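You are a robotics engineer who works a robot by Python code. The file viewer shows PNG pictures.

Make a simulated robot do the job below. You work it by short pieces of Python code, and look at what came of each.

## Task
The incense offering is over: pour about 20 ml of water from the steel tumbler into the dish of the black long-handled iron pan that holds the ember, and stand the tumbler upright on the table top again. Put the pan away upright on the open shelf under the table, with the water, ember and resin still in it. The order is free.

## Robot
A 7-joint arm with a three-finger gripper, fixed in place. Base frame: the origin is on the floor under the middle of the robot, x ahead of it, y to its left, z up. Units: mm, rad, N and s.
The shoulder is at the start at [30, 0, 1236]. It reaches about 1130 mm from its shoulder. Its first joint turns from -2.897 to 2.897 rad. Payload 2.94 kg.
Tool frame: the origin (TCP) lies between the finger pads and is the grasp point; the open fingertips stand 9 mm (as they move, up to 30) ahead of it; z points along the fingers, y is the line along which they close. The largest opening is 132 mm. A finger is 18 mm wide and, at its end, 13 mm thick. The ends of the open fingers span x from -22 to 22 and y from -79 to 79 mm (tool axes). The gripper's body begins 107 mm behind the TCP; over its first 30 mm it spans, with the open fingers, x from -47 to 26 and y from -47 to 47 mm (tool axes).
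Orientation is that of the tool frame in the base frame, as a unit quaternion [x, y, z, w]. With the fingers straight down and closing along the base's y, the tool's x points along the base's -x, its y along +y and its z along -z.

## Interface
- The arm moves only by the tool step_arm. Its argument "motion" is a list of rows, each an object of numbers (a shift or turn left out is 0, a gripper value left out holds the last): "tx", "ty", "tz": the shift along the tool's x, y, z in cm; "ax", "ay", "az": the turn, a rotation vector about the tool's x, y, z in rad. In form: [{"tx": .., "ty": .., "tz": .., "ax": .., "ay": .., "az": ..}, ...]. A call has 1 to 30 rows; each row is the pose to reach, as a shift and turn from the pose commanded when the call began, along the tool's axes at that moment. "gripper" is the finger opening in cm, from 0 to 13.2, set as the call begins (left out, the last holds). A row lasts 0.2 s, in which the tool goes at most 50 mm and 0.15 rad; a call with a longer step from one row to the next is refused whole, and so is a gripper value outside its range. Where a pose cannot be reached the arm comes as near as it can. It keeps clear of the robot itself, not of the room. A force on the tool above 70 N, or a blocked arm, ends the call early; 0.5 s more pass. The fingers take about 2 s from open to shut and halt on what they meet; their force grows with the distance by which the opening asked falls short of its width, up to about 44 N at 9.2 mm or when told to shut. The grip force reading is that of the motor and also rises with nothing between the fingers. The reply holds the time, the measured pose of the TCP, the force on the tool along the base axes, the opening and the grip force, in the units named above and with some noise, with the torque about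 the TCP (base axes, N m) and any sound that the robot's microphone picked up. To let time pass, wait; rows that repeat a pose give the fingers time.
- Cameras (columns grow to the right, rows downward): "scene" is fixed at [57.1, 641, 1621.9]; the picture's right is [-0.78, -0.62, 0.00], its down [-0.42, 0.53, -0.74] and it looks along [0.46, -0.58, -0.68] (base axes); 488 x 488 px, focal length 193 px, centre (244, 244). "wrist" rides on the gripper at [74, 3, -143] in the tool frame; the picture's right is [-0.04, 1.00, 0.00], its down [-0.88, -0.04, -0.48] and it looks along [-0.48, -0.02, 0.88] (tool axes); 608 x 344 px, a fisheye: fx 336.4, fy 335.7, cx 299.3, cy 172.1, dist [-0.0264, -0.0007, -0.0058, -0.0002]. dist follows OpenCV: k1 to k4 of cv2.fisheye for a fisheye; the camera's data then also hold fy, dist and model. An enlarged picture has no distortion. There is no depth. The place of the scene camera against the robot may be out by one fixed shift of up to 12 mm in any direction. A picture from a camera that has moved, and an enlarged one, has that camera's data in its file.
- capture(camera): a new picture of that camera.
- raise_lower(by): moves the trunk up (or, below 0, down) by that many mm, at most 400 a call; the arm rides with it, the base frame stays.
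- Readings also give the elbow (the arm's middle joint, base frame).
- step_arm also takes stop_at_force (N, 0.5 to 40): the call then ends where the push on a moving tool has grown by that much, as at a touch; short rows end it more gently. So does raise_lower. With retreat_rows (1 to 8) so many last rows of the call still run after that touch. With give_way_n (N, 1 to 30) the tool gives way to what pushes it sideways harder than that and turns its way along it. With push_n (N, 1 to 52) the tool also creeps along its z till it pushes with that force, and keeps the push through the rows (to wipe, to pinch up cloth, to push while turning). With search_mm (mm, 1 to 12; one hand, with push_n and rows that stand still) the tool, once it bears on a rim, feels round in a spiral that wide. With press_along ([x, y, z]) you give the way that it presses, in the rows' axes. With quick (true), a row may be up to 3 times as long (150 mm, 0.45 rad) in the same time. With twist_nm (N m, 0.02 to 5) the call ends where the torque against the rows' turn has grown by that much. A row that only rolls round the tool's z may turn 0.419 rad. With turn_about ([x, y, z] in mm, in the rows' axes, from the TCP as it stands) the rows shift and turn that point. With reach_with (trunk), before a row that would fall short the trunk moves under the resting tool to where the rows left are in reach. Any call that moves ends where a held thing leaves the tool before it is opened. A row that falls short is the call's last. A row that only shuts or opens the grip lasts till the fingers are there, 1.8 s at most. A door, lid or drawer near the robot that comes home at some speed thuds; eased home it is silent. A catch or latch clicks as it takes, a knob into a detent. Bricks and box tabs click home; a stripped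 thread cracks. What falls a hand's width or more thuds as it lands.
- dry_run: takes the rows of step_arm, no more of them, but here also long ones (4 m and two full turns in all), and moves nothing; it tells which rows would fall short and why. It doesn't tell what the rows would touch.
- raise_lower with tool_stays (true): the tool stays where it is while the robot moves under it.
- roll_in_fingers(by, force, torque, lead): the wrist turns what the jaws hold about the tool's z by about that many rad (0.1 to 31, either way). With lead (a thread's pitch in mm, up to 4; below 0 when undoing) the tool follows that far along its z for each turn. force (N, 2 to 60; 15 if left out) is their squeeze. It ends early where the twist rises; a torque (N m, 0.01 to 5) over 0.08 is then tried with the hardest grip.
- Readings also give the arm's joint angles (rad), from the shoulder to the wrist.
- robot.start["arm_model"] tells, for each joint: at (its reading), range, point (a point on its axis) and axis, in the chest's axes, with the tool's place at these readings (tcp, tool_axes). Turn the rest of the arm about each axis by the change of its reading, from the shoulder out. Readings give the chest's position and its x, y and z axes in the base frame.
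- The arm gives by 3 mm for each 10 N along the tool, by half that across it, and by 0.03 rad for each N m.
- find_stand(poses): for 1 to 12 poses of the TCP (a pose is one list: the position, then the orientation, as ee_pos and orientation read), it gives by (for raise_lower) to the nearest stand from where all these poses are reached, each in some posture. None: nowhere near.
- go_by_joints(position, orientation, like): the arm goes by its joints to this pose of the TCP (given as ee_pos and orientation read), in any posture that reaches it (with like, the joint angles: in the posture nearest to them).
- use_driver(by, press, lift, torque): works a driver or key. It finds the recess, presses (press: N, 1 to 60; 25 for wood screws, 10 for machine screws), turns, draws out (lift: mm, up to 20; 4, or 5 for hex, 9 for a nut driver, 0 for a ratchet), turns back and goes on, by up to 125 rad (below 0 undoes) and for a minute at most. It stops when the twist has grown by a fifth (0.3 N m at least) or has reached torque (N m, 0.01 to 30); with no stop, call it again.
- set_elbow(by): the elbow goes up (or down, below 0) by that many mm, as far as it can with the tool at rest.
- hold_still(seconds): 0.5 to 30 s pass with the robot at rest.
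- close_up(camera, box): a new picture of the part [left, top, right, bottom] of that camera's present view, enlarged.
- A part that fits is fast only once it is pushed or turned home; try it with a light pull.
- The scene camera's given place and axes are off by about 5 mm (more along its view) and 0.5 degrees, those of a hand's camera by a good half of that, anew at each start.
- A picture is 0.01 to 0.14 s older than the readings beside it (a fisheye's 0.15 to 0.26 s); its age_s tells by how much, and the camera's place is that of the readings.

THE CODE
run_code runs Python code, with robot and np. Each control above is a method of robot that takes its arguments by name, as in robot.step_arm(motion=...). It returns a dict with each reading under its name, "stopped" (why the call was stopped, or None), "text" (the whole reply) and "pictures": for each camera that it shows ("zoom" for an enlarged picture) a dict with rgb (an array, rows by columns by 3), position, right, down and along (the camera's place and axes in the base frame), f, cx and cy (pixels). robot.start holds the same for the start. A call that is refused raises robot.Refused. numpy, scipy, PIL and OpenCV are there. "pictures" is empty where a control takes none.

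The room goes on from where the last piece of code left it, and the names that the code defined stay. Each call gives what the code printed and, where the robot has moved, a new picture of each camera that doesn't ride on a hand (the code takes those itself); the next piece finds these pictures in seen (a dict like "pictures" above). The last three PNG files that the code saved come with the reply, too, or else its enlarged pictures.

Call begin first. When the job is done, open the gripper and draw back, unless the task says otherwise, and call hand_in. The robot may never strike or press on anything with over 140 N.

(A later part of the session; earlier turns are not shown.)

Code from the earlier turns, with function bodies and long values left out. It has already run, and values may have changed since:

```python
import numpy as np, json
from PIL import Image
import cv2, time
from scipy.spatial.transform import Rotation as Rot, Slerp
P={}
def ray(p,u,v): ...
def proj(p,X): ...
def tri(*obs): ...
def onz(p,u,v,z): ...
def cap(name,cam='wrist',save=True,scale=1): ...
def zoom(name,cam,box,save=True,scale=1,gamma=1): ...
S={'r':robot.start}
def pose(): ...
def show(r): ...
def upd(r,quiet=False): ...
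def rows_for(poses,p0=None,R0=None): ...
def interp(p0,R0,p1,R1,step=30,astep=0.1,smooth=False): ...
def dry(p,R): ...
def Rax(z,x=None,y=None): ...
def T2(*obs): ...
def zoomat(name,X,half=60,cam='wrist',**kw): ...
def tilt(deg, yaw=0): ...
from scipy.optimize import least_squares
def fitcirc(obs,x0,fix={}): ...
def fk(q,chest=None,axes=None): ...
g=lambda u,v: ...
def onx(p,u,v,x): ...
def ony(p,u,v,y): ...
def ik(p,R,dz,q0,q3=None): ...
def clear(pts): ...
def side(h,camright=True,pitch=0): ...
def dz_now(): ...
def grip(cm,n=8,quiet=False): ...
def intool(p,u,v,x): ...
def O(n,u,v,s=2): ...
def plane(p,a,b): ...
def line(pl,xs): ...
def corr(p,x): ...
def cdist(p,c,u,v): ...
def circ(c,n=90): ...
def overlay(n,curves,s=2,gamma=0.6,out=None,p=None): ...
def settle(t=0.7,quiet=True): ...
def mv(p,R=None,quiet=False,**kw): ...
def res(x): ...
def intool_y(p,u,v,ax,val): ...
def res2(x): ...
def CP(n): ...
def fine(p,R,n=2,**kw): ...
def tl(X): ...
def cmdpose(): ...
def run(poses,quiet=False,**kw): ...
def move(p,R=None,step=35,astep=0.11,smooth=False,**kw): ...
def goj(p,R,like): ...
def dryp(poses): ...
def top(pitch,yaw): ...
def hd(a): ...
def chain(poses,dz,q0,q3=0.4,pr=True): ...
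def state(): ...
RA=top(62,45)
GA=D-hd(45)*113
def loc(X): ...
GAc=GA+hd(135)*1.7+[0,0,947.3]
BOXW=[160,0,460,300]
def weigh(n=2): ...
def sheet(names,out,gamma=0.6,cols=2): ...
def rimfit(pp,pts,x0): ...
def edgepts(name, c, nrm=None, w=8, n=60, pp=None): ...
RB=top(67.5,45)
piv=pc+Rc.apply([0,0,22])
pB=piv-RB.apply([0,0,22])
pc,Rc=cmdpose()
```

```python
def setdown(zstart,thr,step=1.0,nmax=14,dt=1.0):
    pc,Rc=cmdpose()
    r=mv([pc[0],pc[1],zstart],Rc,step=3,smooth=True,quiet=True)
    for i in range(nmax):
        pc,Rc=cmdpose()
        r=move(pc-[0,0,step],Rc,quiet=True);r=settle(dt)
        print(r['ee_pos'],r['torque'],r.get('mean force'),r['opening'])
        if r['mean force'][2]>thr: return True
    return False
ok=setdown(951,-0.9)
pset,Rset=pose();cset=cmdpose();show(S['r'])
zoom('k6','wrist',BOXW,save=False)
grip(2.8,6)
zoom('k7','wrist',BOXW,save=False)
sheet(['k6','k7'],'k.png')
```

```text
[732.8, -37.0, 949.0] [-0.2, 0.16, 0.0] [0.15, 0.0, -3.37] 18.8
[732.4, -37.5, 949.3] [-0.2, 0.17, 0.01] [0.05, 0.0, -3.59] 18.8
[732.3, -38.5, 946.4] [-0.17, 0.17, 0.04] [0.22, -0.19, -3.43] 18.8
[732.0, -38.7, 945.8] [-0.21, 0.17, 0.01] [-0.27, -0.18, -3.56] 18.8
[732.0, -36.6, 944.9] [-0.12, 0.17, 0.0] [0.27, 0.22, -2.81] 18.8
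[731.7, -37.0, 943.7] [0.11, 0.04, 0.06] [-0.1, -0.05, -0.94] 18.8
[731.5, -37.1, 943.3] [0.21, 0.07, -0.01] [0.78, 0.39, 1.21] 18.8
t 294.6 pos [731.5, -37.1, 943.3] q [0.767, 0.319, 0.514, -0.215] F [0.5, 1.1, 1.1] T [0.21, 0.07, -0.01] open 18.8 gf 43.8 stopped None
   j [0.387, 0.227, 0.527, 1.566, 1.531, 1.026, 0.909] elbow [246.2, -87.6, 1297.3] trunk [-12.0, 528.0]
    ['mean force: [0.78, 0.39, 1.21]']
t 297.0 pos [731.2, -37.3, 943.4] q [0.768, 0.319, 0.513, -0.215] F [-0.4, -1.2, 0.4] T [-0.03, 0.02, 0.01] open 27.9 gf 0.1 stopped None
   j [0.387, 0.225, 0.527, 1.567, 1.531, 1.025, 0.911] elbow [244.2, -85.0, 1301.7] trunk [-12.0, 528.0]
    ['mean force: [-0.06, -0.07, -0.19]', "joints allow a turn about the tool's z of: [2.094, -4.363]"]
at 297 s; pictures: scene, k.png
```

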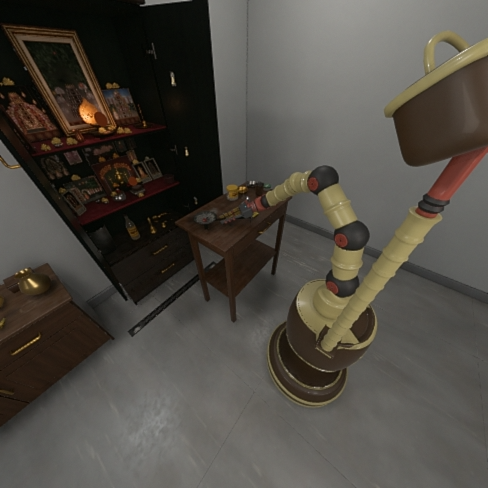

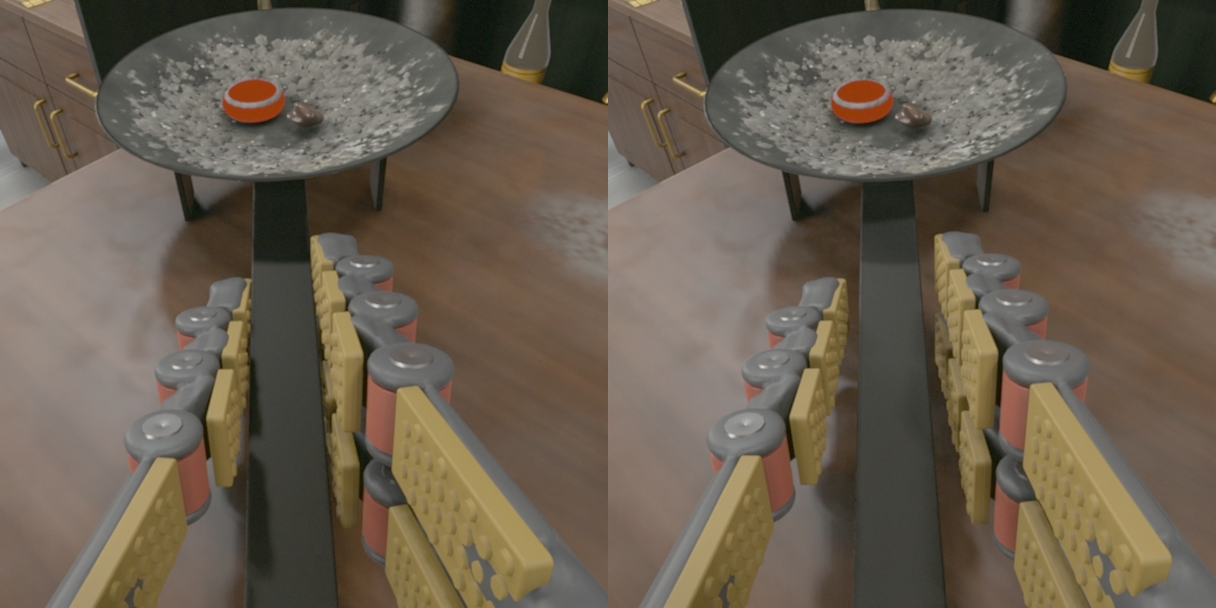

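```python
pc,Rc=cmdpose();print(pc)
mv(pc+[0,0,0.7],Rc,quiet=True)
grip(0,8)
zoom('k8','wrist',BOXW,save=False)
pc,Rc=cmdpose()
mv(pc+[0,0,16],Rc,step=3,smooth=True)
settle(3)
zoom('k9','wrist',BOXW,save=False)
sheet(['k8','k9'],'k.png')
zoomat('k9s',[740,-40,950],40,cam='scene',gamma=0.6,scale=2)
```

```text
[730.158 -36.638 944.   ]
t 300.6 pos [731.2, -37.7, 944.9] q [0.77, 0.321, 0.51, -0.21] F [0.1, 0.7, 0.0] T [-0.01, -0.01, -0.01] open 18.9 gf 44.1 stopped None
   j [0.386, 0.222, 0.525, 1.569, 1.522, 1.016, 0.915] elbow [245.3, -85.2, 1301.2] trunk [-12.0, 528.0]
    ['mean force: [-0.2, 0.01, 0.18]', "joints allow a turn about the tool's z of: [2.094, -4.363]"]
t 303.6 pos [730.9, -38.1, 959.4] q [0.769, 0.322, 0.51, -0.211] F [0.3, 0.0, -3.4] T [-0.19, 0.21, -0.04] open 18.9 gf 43.7 stopped None
   j [0.386, 0.206, 0.51, 1.571, 1.504, 1.018, 0.946] elbow [238.9, -84.7, 1309.1] trunk [-12.0, 528.0]
    ['mean force: [-0.19, 0.19, -3.44]']
at 307 s; pictures: scene, k.png, k9s.png
```

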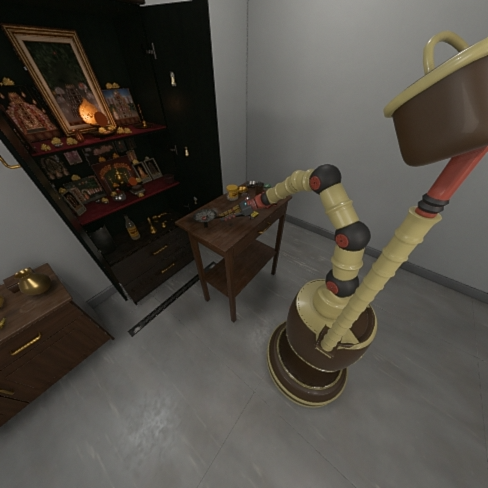

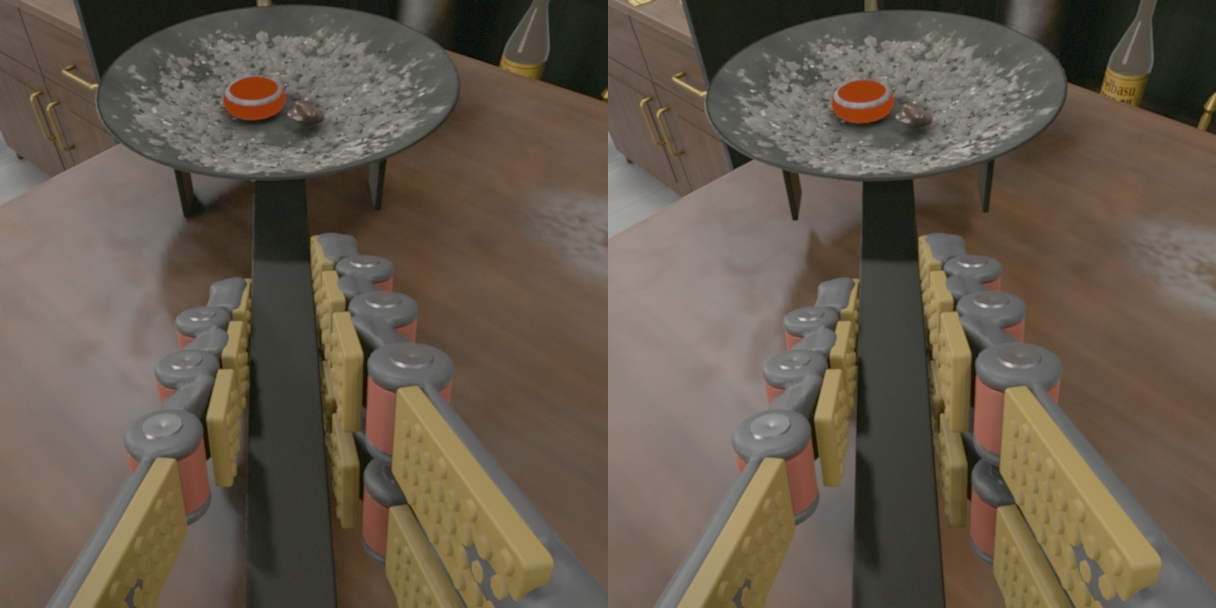

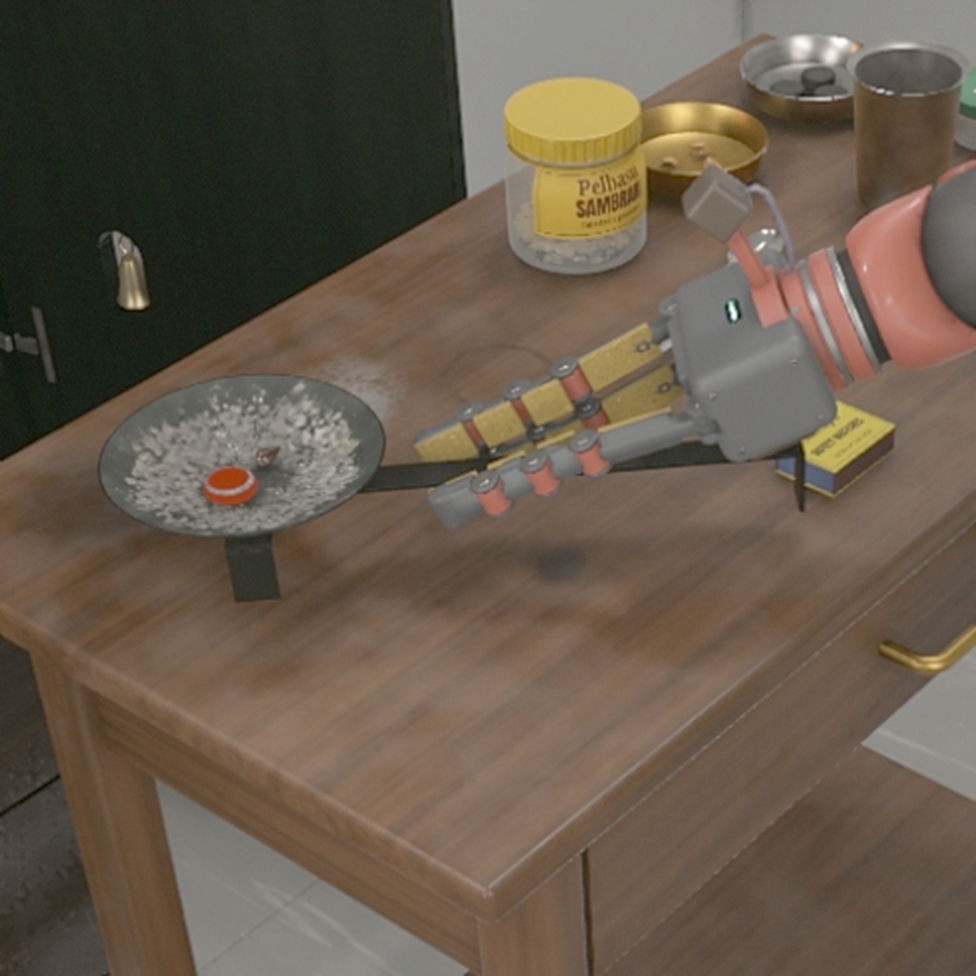

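```python
Wdry2=weigh(3)
ok=setdown(949,-1.2)
cset=cmdpose();pset,Rset=pose()
grip(4.0,6)
zoom('k10','wrist',BOXW,save=False)
pc,Rc=cmdpose()
mv(pc+[0,0,60],Rc,step=10,smooth=True,quiet=True)
zoom('k11','wrist',BOXW,save=False)
Wzero=weigh(2)
RT=top(68,5)
TB=np.array([779,-462,0.])
mv([690,-250,1100],top(65,25),quiet=True,gripper=10.5)
mv(TB-hd(5)*60+[0,0,1075],top(55,5))
zoomat('u1',TB+[0,0,965],65,gamma=0.7,scale=2)
mv(TB-hd(5)*110+[0,0,1000],RT)
zoomat('u2',TB+[0,0,955],75,gamma=0.7,scale=2)
```

```text
mean force [[-0.03, 0.02, -3.27], [-0.07, -0.01, -3.31], [0.02, -0.04, -3.31]] [-0.027 -0.01  -3.297]
[731.2, -37.1, 945.8] [-0.17, 0.16, -0.02] [0.14, -0.01, -3.44] 18.9
[731.1, -36.8, 946.6] [-0.19, 0.19, -0.02] [-0.16, -0.13, -3.39] 18.9
[731.6, -38.0, 944.5] [0.01, 0.08, -0.03] [0.37, 0.29, -1.79] 18.9
[731.6, -38.0, 944.5] [0.0, 0.13, -0.02] [-0.1, -0.02, -1.69] 18.9
[730.5, -37.3, 944.6] [0.16, 0.0, -0.06] [0.38, 0.22, -0.7] 18.9
t 408.4 pos [731.2, -37.3, 942.6] q [0.769, 0.319, 0.511, -0.213] F [0.9, -0.6, -0.4] T [0.02, 0.0, 0.02] open 40.1 gf 0.1 stopped None
   j [0.386, 0.223, 0.527, 1.567, 1.525, 1.018, 0.915] elbow [245.9, -88.6, 1300.3] trunk [-12.0, 528.0]
    ['mean force: [0.08, -0.17, -0.17]', "joints allow a turn about the tool's z of: [2.094, -4.363]"]
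mean force [[0.0, 0.02, 0.02], [0.02, -0.05, 0.01]] [ 0.01  -0.015  0.015]
t 477.3 pos [723.8, -466.0, 1076.1] q [0.888, 0.041, 0.458, -0.018] F [-0.5, 0.4, -0.5] T [-0.02, 0.04, 0.01] open 105.3 gf 0.0 stopped None
   j [0.798, 0.443, 0.202, 1.19, 0.986, 0.859, 1.745] elbow [214.3, -190.3, 1304.5] trunk [-12.0, 528.0]
    ['mean force: [0.03, 0.06, 0.35]']
t 479.1 pos [671.2, -471.6, 1001.4] q [0.829, 0.038, 0.557, -0.024] F [0.0, -0.3, -0.1] T [-0.02, -0.04, -0.03] open 105.3 gf 0.1 stopped None
   j [0.899, 0.326, 0.438, 1.374, 1.518, 0.883, 1.134] elbow [188.8, -199.5, 1294.9] trunk [-12.0, 528.0]
    ['mean force: [0.06, 0.12, -0.02]']
at 479 s; pictures: scene, u1.png, u2.png
```

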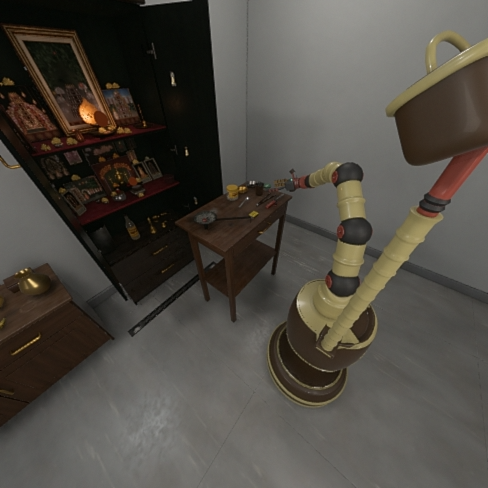

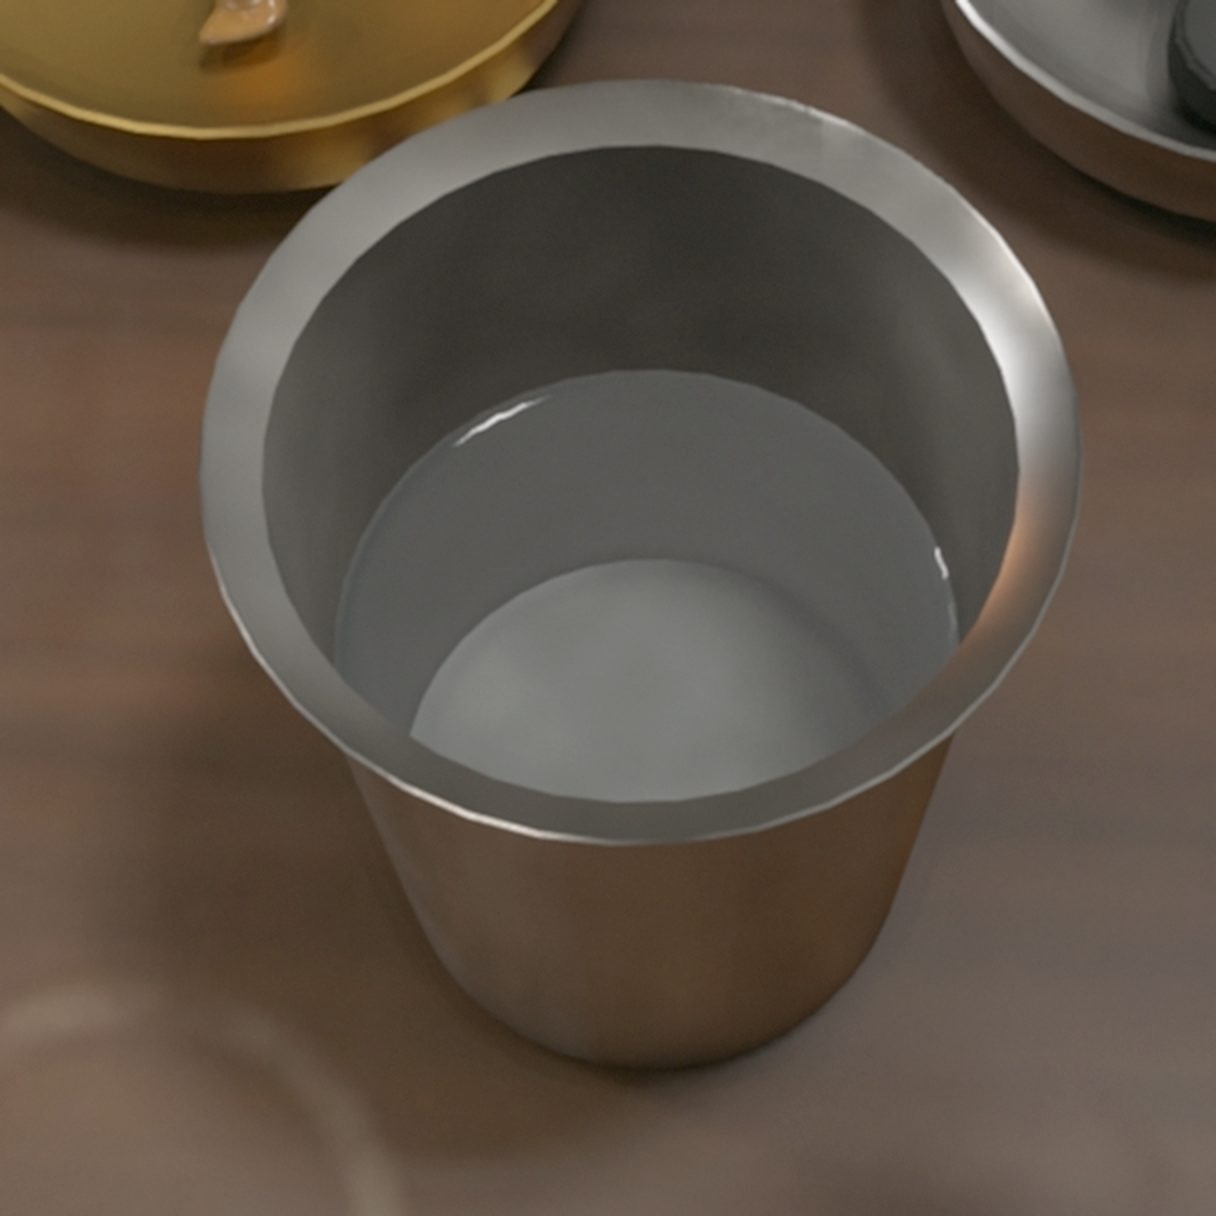

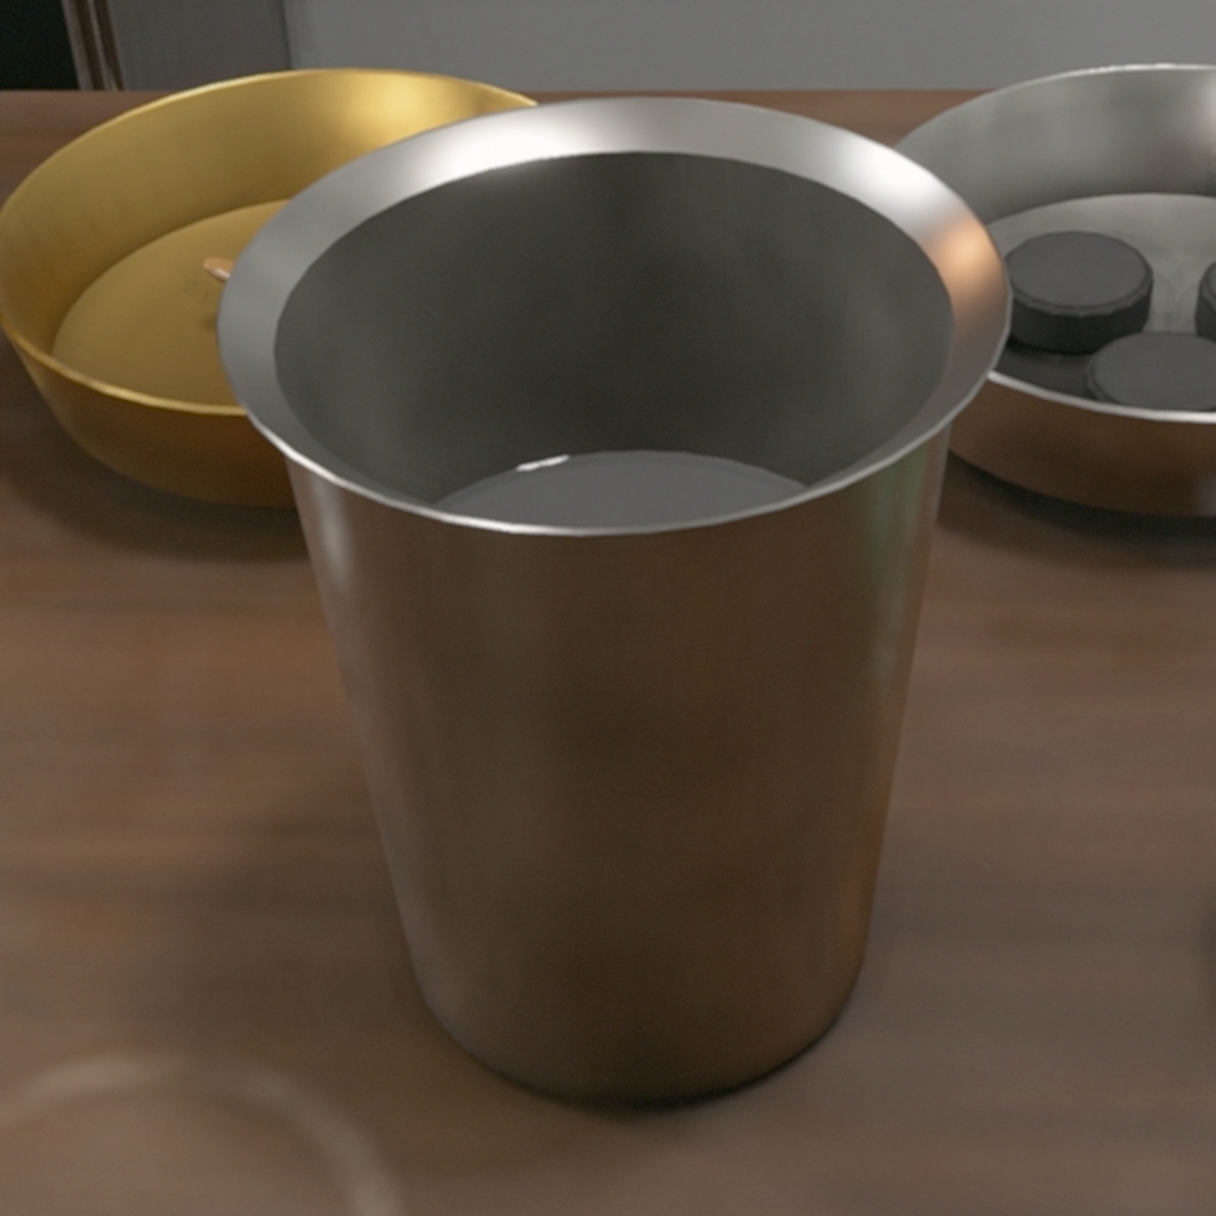

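```python
U1=dict(rim=[(201,470),(650,79),(1082,455),(635,846),(335,186),(960,195),(345,751),(950,735)],
        inn=[(262,475),(645,145),(1018,465),(640,803),(412,737),(895,716)],
        wat=[(335,645),(648,369),(957,640),(455,441),(860,448),(380,515),(925,535)],
        base=[(650,1068),(500,1018),(810,1015)])
U2=dict(rim=[(218,335),(650,97),(1012,300),(590,533),(286,452),(950,422)],
        inn=[(274,350),(650,152),(954,325)],
        wat=[(640,450),(440,501),(808,487),(520,467)],
        base=[(640,1100),(500,1072),(780,1068)])
def tres(x):
    cx,cy,zr,rr,zi,ri,zw,rw,rb=x[:9];out=[]
    for n,U,off in (('u1',U1,np.zeros(3)),('u2',U2,x[9:12])):
        pp=CP(n);pp['position']=pp['position']+off
        for k,(z,r_) in dict(rim=(zr,rr),inn=(zi,ri),wat=(zw,rw),base=(909.3,rb)).items():
            for uv in U[k]: out.append(cdist(pp,[cx,cy,z,r_],*g(*uv)))
    return np.r_[out,x[9:12]*0.15]
st=least_squares(tres,[779,-462,993,37,990,32,957,30,26,0,0,0]);print(st.x,np.round(st.fun,2))
TX=st.x
```

```text
[ 782.507 -463.27   992.919   36.955  989.911   31.931  956.396   29.087   26.621   -0.256   -1.716   -0.901] [-0.03  0.1  -0.33  0.03  0.23 -0.05  0.26 -0.17  0.23  0.14 -0.28  0.05  0.13 -0.14  0.12  0.38  0.36 -0.71  0.18 -0.38 -0.11  0.02 -0.47  0.35
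 -0.12  0.15 -0.13  0.01  0.4  -0.16  0.11 -0.05 -0.17  0.13 -0.2   0.33 -0.08 -0.33 -0.17  0.59 -0.04 -0.26 -0.14]
at 479 s; pictures: none, as the robot has not moved
```

```python
def rin(z): return 31.93-0.082*(80.6-z)
def vol(theta,lip=(31.93,80.6),level=None):
    th=np.radians(theta);z=np.linspace(1,80.6,800);r_=rin(z)
    hl=lip[1]*np.cos(th)-lip[0]*np.sin(th) if level is None else level
    a=np.clip((z*np.cos(th)-hl)/max(np.sin(th),1e-6)/r_,-1,1)
    return np.trapezoid(r_**2*(np.arccos(a)-a*np.sqrt(1-a*a)),z)/1000
def vup(hh): 
    z=np.linspace(1,hh,500);return np.trapezoid(np.pi*rin(z)**2,z)/1000
V0=vup(47.1);print(V0)
for t in range(42,62,2): print(t,round(V0-vol(t),1),round(V0-vol(t,(32,83.6)),1),round(V0-vol(t,(36.5,83.6)),1))
TB=np.array([782.5,-462.5,0])
RT=Rot.from_rotvec(hd(5)*np.radians(4.7))*top(68,5);print(RT.as_matrix())
PT=TB+[0,0,951]-RT.apply([0,0,15.5])
mv(PT-hd(5)*75+[0,0,20],RT,step=10,gripper=8.4)
zoom('u3','wrist',[132,0,476,344],scale=2,gamma=0.6)
p0,R0=pose();pp=CP('u3')
```

```text
108.0547579905634
42 -15.6 -23.7 -12.5
44 -10.3 -18.3 -6.4
46 -4.6 -12.6 0.0
48 1.3 -6.5 6.8
50 7.6 -0.1 14.0
52 14.3 6.7 21.7
54 21.5 14.0 29.9
56 29.1 21.9 38.2
58 36.8 30.0 46.4
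60 44.3 38.0 54.4
[[ 0.38   0.087  0.921]
 [-0.043 -0.993  0.111]
 [ 0.924 -0.082 -0.373]]
t 481.0 pos [695.9, -470.8, 977.8] q [0.829, 0.015, 0.556, -0.056] F [0.1, -1.4, -0.3] T [0.0, 0.0, 0.0] open 83.9 gf 0.0 stopped None
   j [0.874, 0.401, 0.426, 1.323, 1.527, 0.892, 1.201] elbow [210.2, -213.4, 1274.8] trunk [-12.0, 528.0]
    ['mean force: [0.21, 0.17, 0.19]']
at 481 s; pictures: scene, u3.png
```

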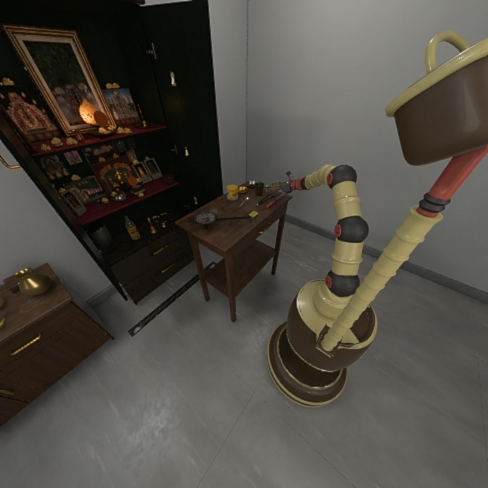

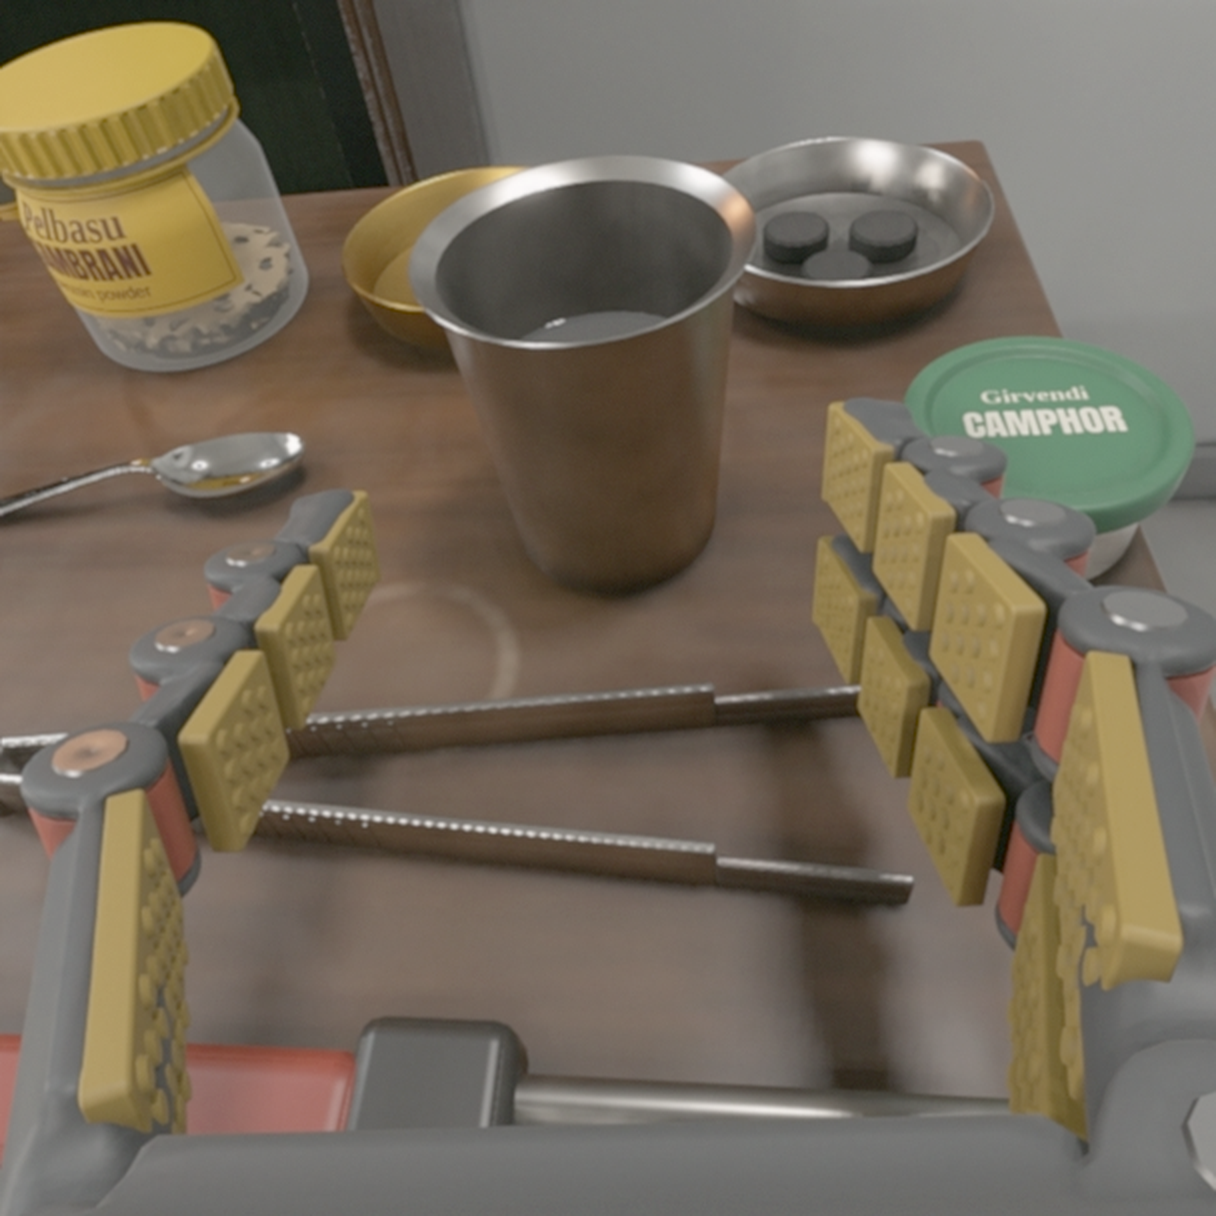

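```python
P['u3c']=pp
c=fitcirc({'u3c':[g(*a) for a in [(410,270),(625,155),(758,222),(545,349)]]},[782,-462,993,37],fix={3:36.95});print('rim',c)
t=fitcirc({'u3c':[g(*a) for a in [(905,402),(1025,336),(1193,430),(960,345),(1130,360)]]},[778,-564,940,29],fix={2:940});print('tin',t)
print('tips',[intool_y(pp,*g(*uv),1,y).round(1) for uv,y in [((367,492),-42),((381,572),-42),((830,403),42),((822,485),42),((819,538),42),((812,620),42)]])
r=mv(PT-hd(5)*35+[0,0,3],RT,step=6,stop_at_force=3,quiet=True)
if not r['bad']: r=mv(PT,RT,step=4,stop_at_force=2.5)
zoom('u4','wrist',[132,0,476,344],scale=2,gamma=0.6)
zoomat('u4s',TB+[0,0,950],25,cam='scene',gamma=0.6,scale=2)
```

```text
rim (array([ 781.988, -462.117,  993.587,   36.95 ]), array([-0.5,  0.5, -0.5,  0.5]))
tin (array([ 783.397, -566.896,  940.   ,   31.831]), array([-0.2, -0.2,  0.2,  0.5, -0.2]))
tips [array([ 13.6, -42. ,  21.1]), array([ -2.4, -42. ,  21.8]), array([21.9, 42. , 34.6]), array([ 5.5, 42. , 35.7]), array([-5.2, 42. , 34.7]), array([-23.9,  42. ,  35.1])]
t 486.9 pos [771.3, -465.1, 957.5] q [0.829, 0.014, 0.556, -0.056] F [0.2, -0.5, 0.0] T [0.01, 0.01, 0.02] open 83.9 gf 0.1 stopped None
   j [0.787, 0.541, 0.386, 1.187, 1.541, 0.82, 1.251] elbow [257.9, -225.4, 1242.5] trunk [-12.0, 528.0]
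    ['mean force: [0.25, -0.05, 0.16]']
at 487 s; pictures: scene, u4.png, u4s.png
```

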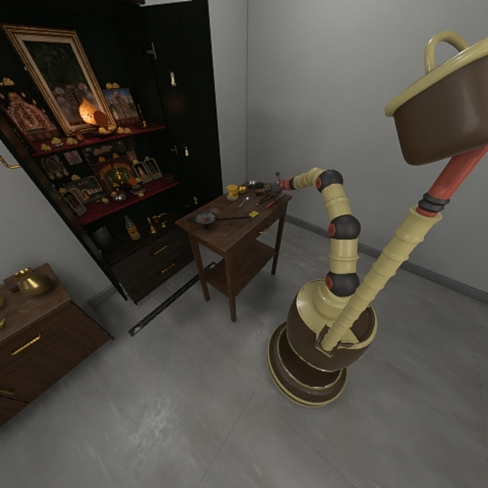

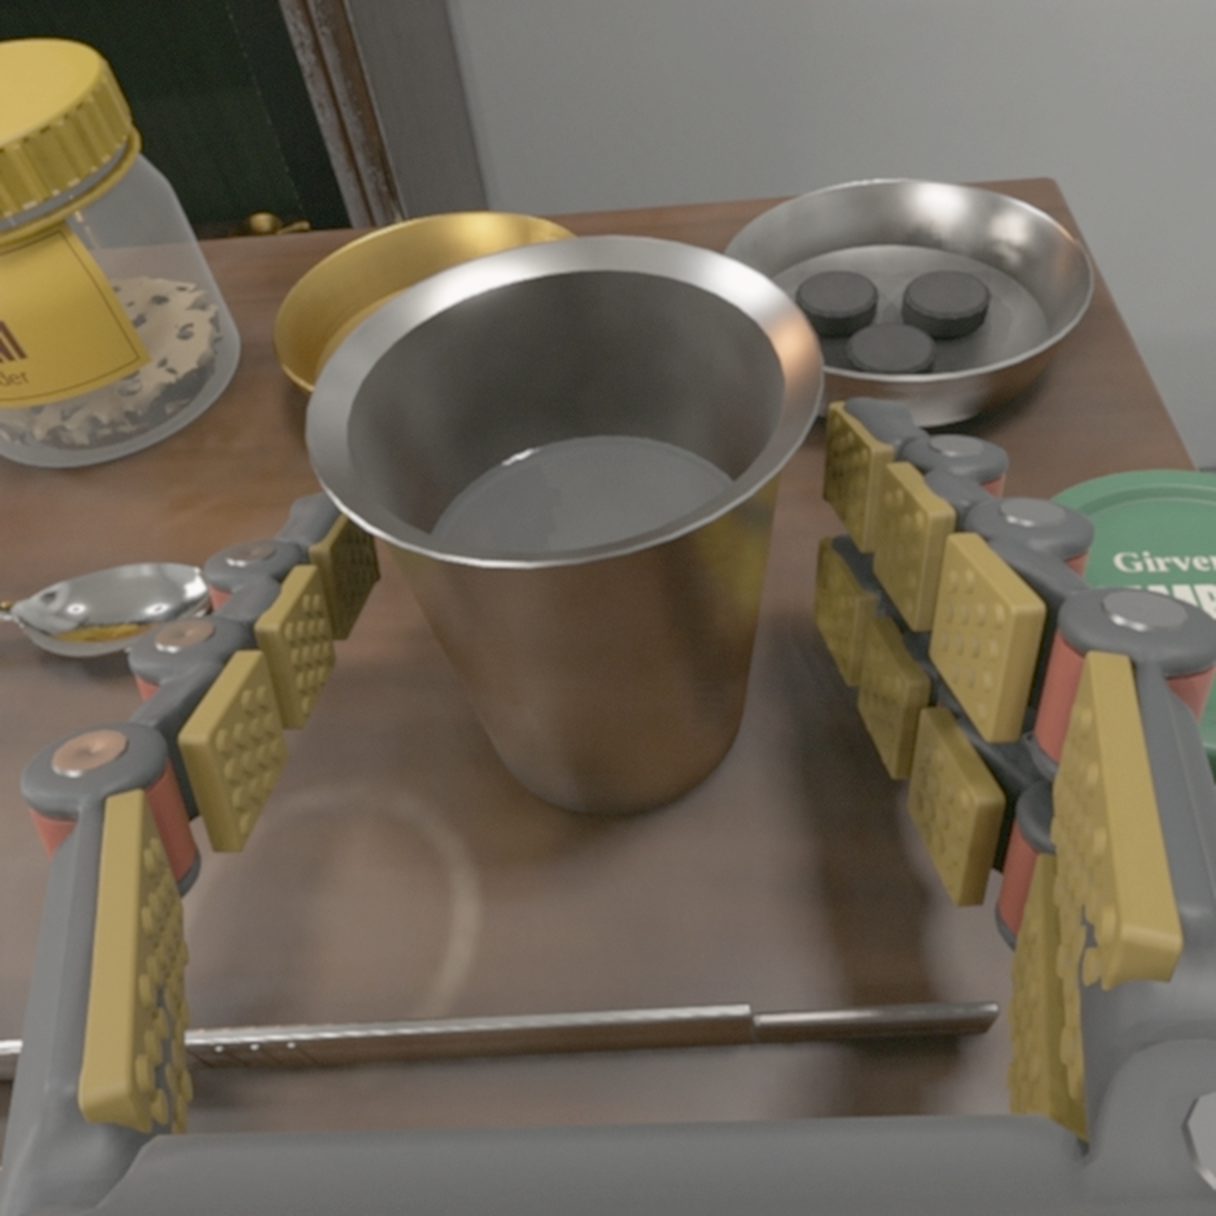

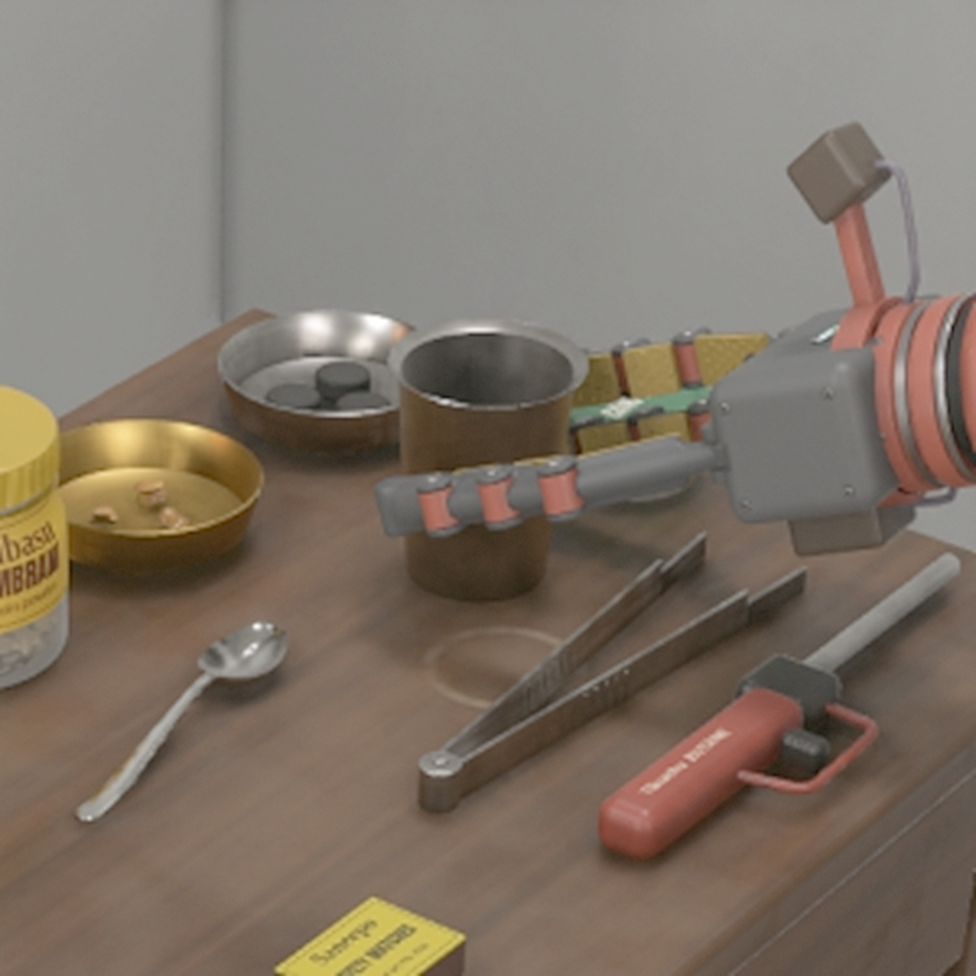

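```python
p0,R0=pose();P['u4c']=CP('u4')
c=fitcirc({'u4c':[g(*a) for a in [(306,425),(625,235),(823,380),(535,567),(385,540),(778,478)]]},[782,-462,993,37],fix={3:36.95});print('rim',c)
ax=np.array([c[0][0],c[0][1],951]);at=R0.inv().apply(ax-p0);print('axis in tool',at)
pc,Rc=cmdpose()
sh=hd(5)*(at[2]-15)+Rc.apply([0,np.clip(at[1]+1.0,-3,3),0]);sh[2]=0;print(sh)
mv(pc+sh,Rc,step=3)
grip(6.8,4,quiet=True)
BOXT=[160,30,440,310]
zoom('v0','wrist',BOXT,save=False)
grip(5.2,8)
zoom('v1','wrist',BOXT,save=False)
sheet(['v0','v1'],'v.png')
```

```text
rim (array([ 781.401, -461.133,  993.973,   36.95 ]), array([-0.4,  0.3, -0.5,  0.1,  0.2,  0.3]))
axis in tool [-2.309 -2.575 12.168]
[-2.958  1.317  0.   ]
t 488.3 pos [768.2, -463.3, 957.4] q [0.829, 0.014, 0.556, -0.056] F [0.6, 0.3, 0.1] T [-0.01, 0.01, 0.02] open 83.9 gf 0.1 stopped None
   j [0.789, 0.532, 0.391, 1.197, 1.546, 0.822, 1.243] elbow [252.8, -223.0, 1240.0] trunk [-12.0, 528.0]
    ['mean force: [0.0, 0.16, 0.19]']
t 492.3 pos [768.1, -463.4, 957.5] q [0.83, 0.016, 0.555, -0.056] F [0.3, -1.2, 1.2] T [-0.07, -0.03, 0.0] open 60.6 gf 33.5 stopped None
   j [0.789, 0.532, 0.389, 1.197, 1.541, 0.82, 1.246] elbow [254.1, -224.2, 1243.1] trunk [-12.0, 528.0]
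    ['mean force: [0.17, -0.58, 0.11]', "joints allow a turn about the tool's z of: [1.745, -4.712]"]
at 492 s; pictures: scene, v.png
```

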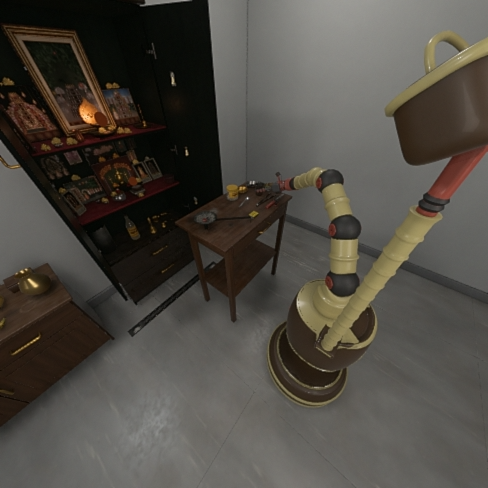

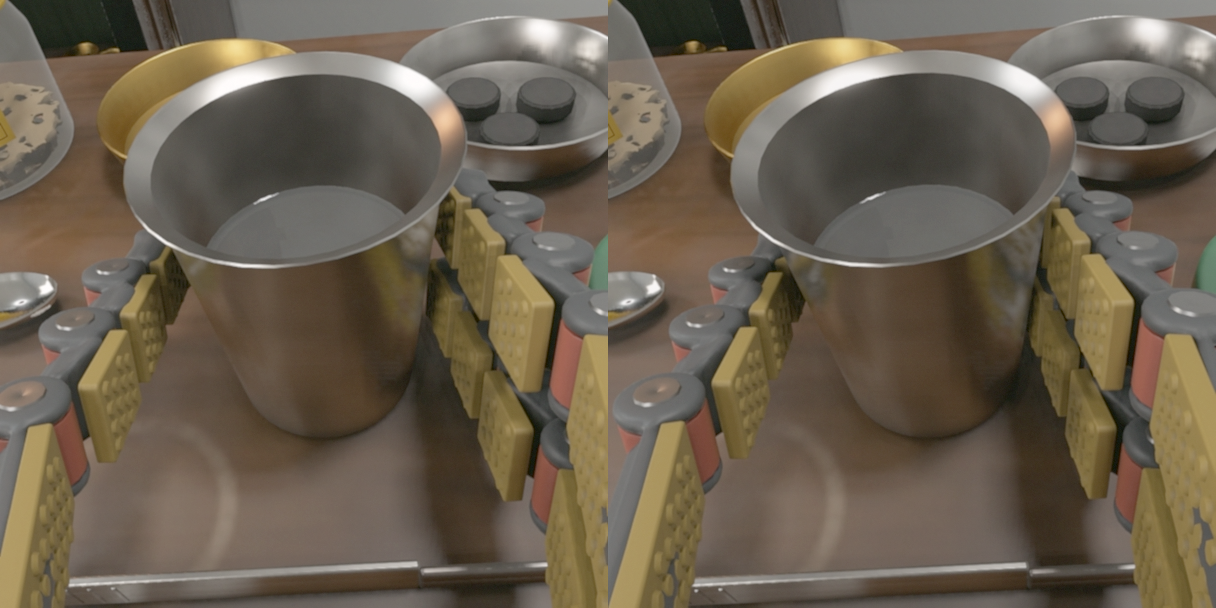

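```python
pT,RTm=pose();cT=cmdpose()
# tumbler frame: origin at base centre, x = pouring direction, z = up
RC0=Rot.from_euler('z',5,degrees=True);pC0=np.array([781.4,-461.6,909.8])
T_R=RTm.inv()*RC0;T_p=RTm.inv().apply(pC0-pT)
LIP=np.array([36.9,0,83.6])
def cup(p=None,R=None):
    if p is None: p,R=pose()
    return p+R.apply(T_p),R*T_R
def tool_for(lip,heading,th):
    Rc=Rot.from_euler('z',heading,degrees=True)*Rot.from_euler('y',th,degrees=True)
    R=Rc*T_R.inv();return np.array(lip)-Rc.apply(LIP)-R.apply(T_p),R
def cupstate():
    pc_,Rc_=cup();u=Rc_.apply([0,0,1]);return dict(lip=(pc_+Rc_.apply(LIP)).round(1),tilt=round(np.degrees(np.arccos(u[2])),2),dir=round(np.degrees(np.arctan2(u[1],u[0])),1))
pc,Rc=cmdpose()
mv(pc+[0,0,15],Rc,step=4,smooth=True,quiet=True)
zoom('v2','wrist',BOXT,save=False)
mv(pc+[0,0,110],Rc,step=12,smooth=True)
Wt0=weigh(3)
BOXL=[215,45,385,215]
zoom('v3','wrist',BOXT,save=False);zoom('L0','wrist',BOXL,scale=2,gamma=0.7);L0pose=pose()
sheet(['v2','v3'],'v.png');print(cupstate())
```

```text
t 498.4 pos [769.0, -462.3, 1066.5] q [0.83, 0.015, 0.555, -0.057] F [-0.2, 0.1, -0.6] T [0.02, 0.04, 0.0] open 60.6 gf 33.5 stopped None
   j [0.787, 0.487, 0.272, 1.168, 1.367, 0.841, 1.506] elbow [233.2, -205.1, 1281.0] trunk [-12.0, 528.0]
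    ['mean force: [0.12, 0.25, -1.65]']
mean force [[0.0, 0.03, -1.66], [0.0, -0.01, -1.66], [-0.02, -0.02, -1.72]] [-0.007 -0.    -1.68 ]
{'lip': array([ 819.2, -457. , 1102.8]), 'tilt': np.float64(0.16), 'dir': np.float64(-87.0)}
at 588 s; pictures: scene, L0.png, v.png
```

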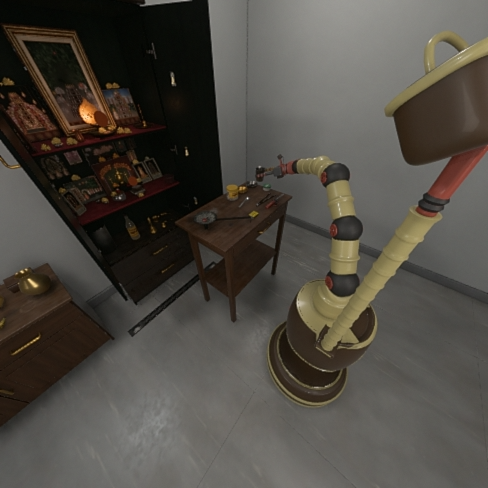

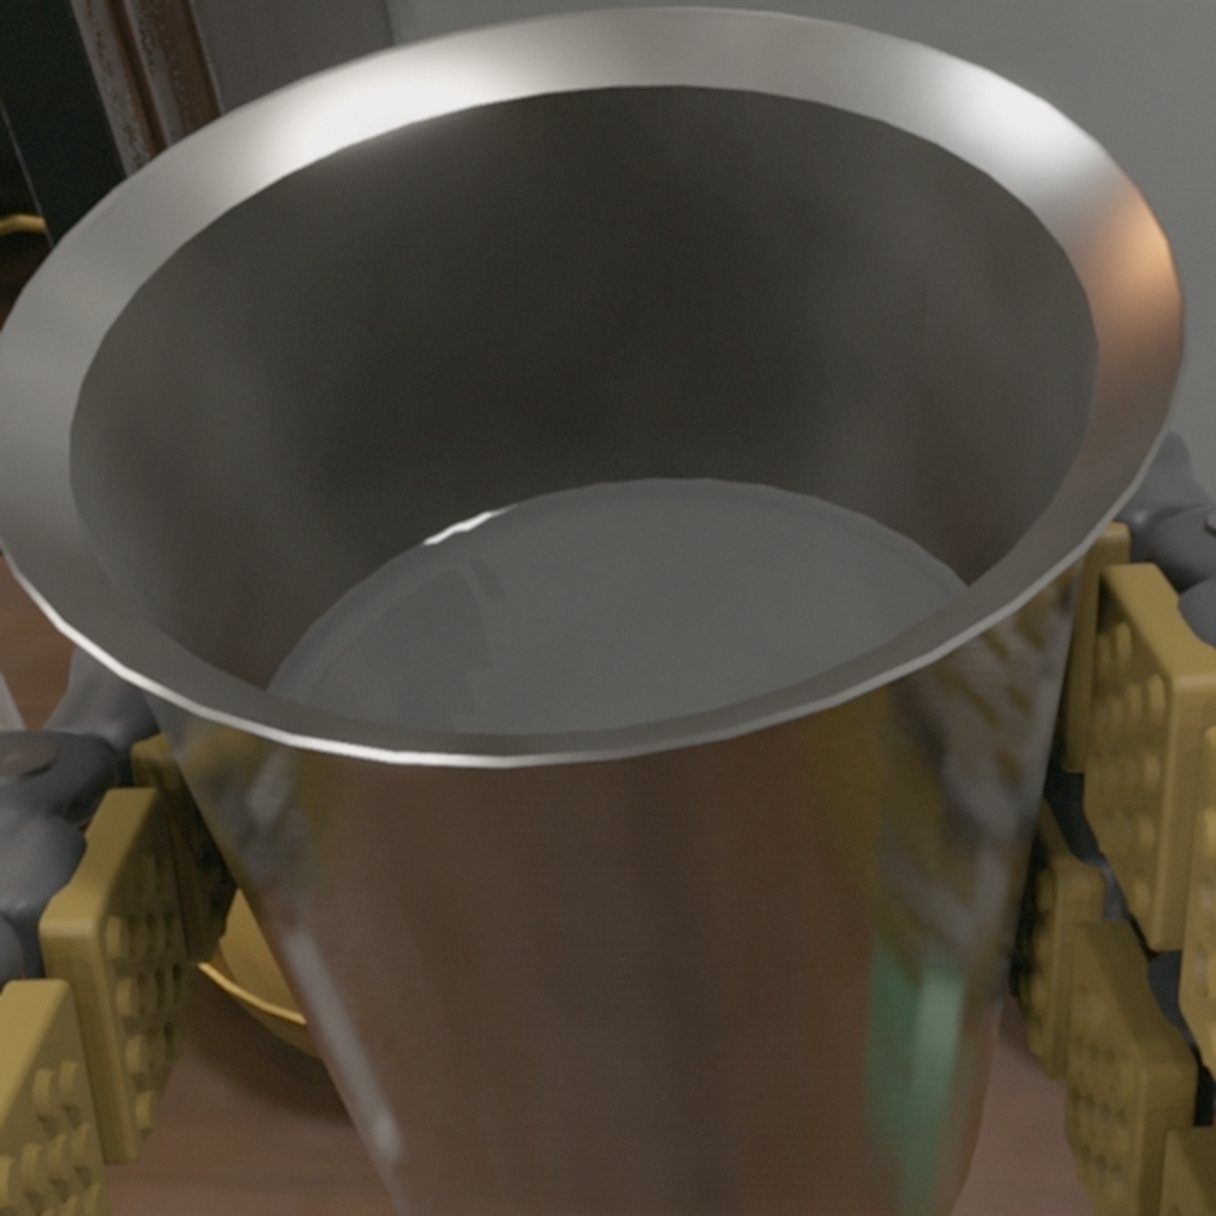

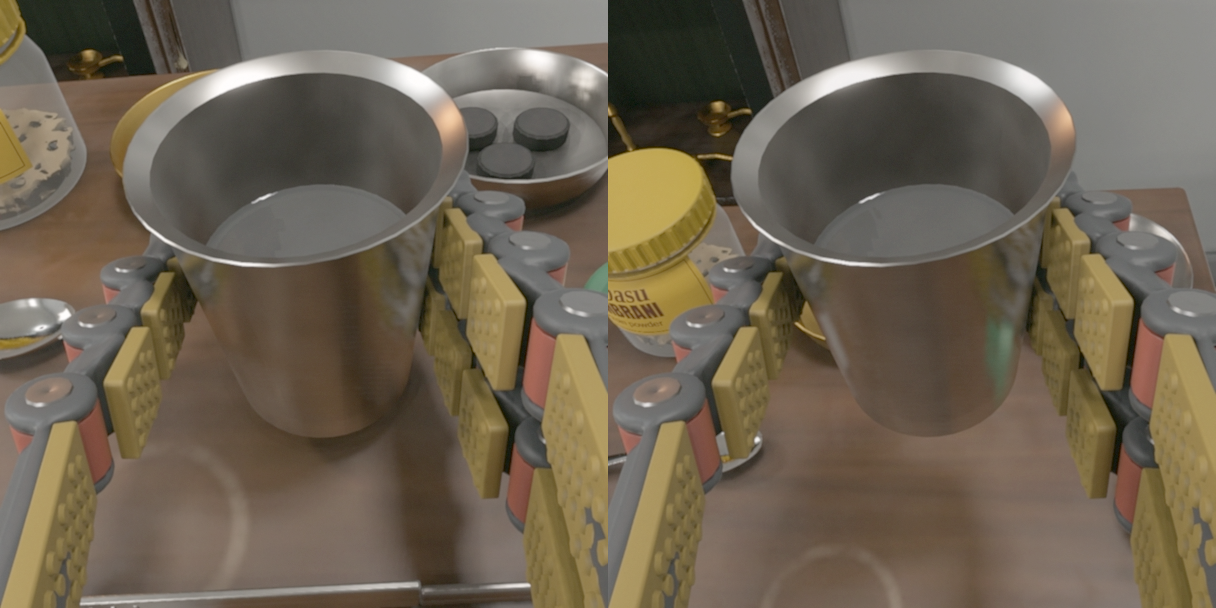

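```python
D=np.array([812.3,43.2,0]);HP=80;OFF=27
def lipz(th):
    if th<12: return 963.6+83.6+10
    a=np.radians(85.3-th);t=np.radians(th)
    drop=min((66.7-OFF)*np.tan(a)-4.4/np.cos(a),83.6*np.cos(t)-10.3*np.sin(t)+3)
    return 963.6+drop+9
print([(t,round(lipz(t))) for t in range(0,62,4)])
def pourpose(th): return tool_for(D-hd(HP)*OFF+[0,0,lipz(th)],HP,th)
p1,R1=tool_for(D-hd(HP)*OFF+[0,0,1100],HP,0)
ok=dryp([(p1,R1)]+[pourpose(t) for t in range(0,61,10)])
if ok:
    mv(p1,R1,step=25,astep=0.07,smooth=True)
    p1,R1=pourpose(0);mv(p1,R1,step=8,smooth=True);state();print(cupstate())
    zoom('p0','wrist',[132,0,476,344],scale=2,gamma=0.6)
    zoomat('p0s',D+[0,-20,985],28,cam='scene',gamma=0.6,scale=2)
```

```text
[(0, 1057), (4, 1057), (8, 1057), (12, 1055), (16, 1053), (20, 1048), (24, 1036), (28, 1026), (32, 1018), (36, 1012), (40, 1006), (44, 1002), (48, 997), (52, 993), (56, 990), (60, 986)]
every row is in reach
t 596.0 pos [802.5, -33.3, 1062.5] q [0.649, 0.518, 0.405, -0.383] F [-0.5, 0.2, -2.2] T [-0.01, 0.01, -0.01] open 60.6 gf 33.2 stopped None
   j [0.363, 0.81, 0.126, 0.808, 1.145, 1.705, 1.401] elbow [370.7, -130.9, 1198.6] trunk [-12.0, 528.0]
    ['mean force: [-0.33, 0.12, -1.44]']
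t 599.0 pos [801.2, -33.8, 1020.0] q [0.649, 0.518, 0.405, -0.383] F [-0.2, 0.3, -1.7] T [-0.01, 0.01, -0.05] open 60.6 gf 32.6 stopped None
   j [0.365, 0.808, 0.168, 0.852, 1.136, 1.672, 1.325] elbow [374.9, -134.1, 1191.3] trunk [-12.0, 528.0]
    ['mean force: [-0.13, -0.43, -1.6]']
   clear (136, 'top', 5) wrist [ 760. -278. 1127.] elbow [ 377. -132. 1193.]
{'lip': array([ 809.3,   15.9, 1055.9]), 'tilt': np.float64(0.15), 'dir': np.float64(12.8)}
at 599 s; pictures: scene, p0.png, p0s.png
```

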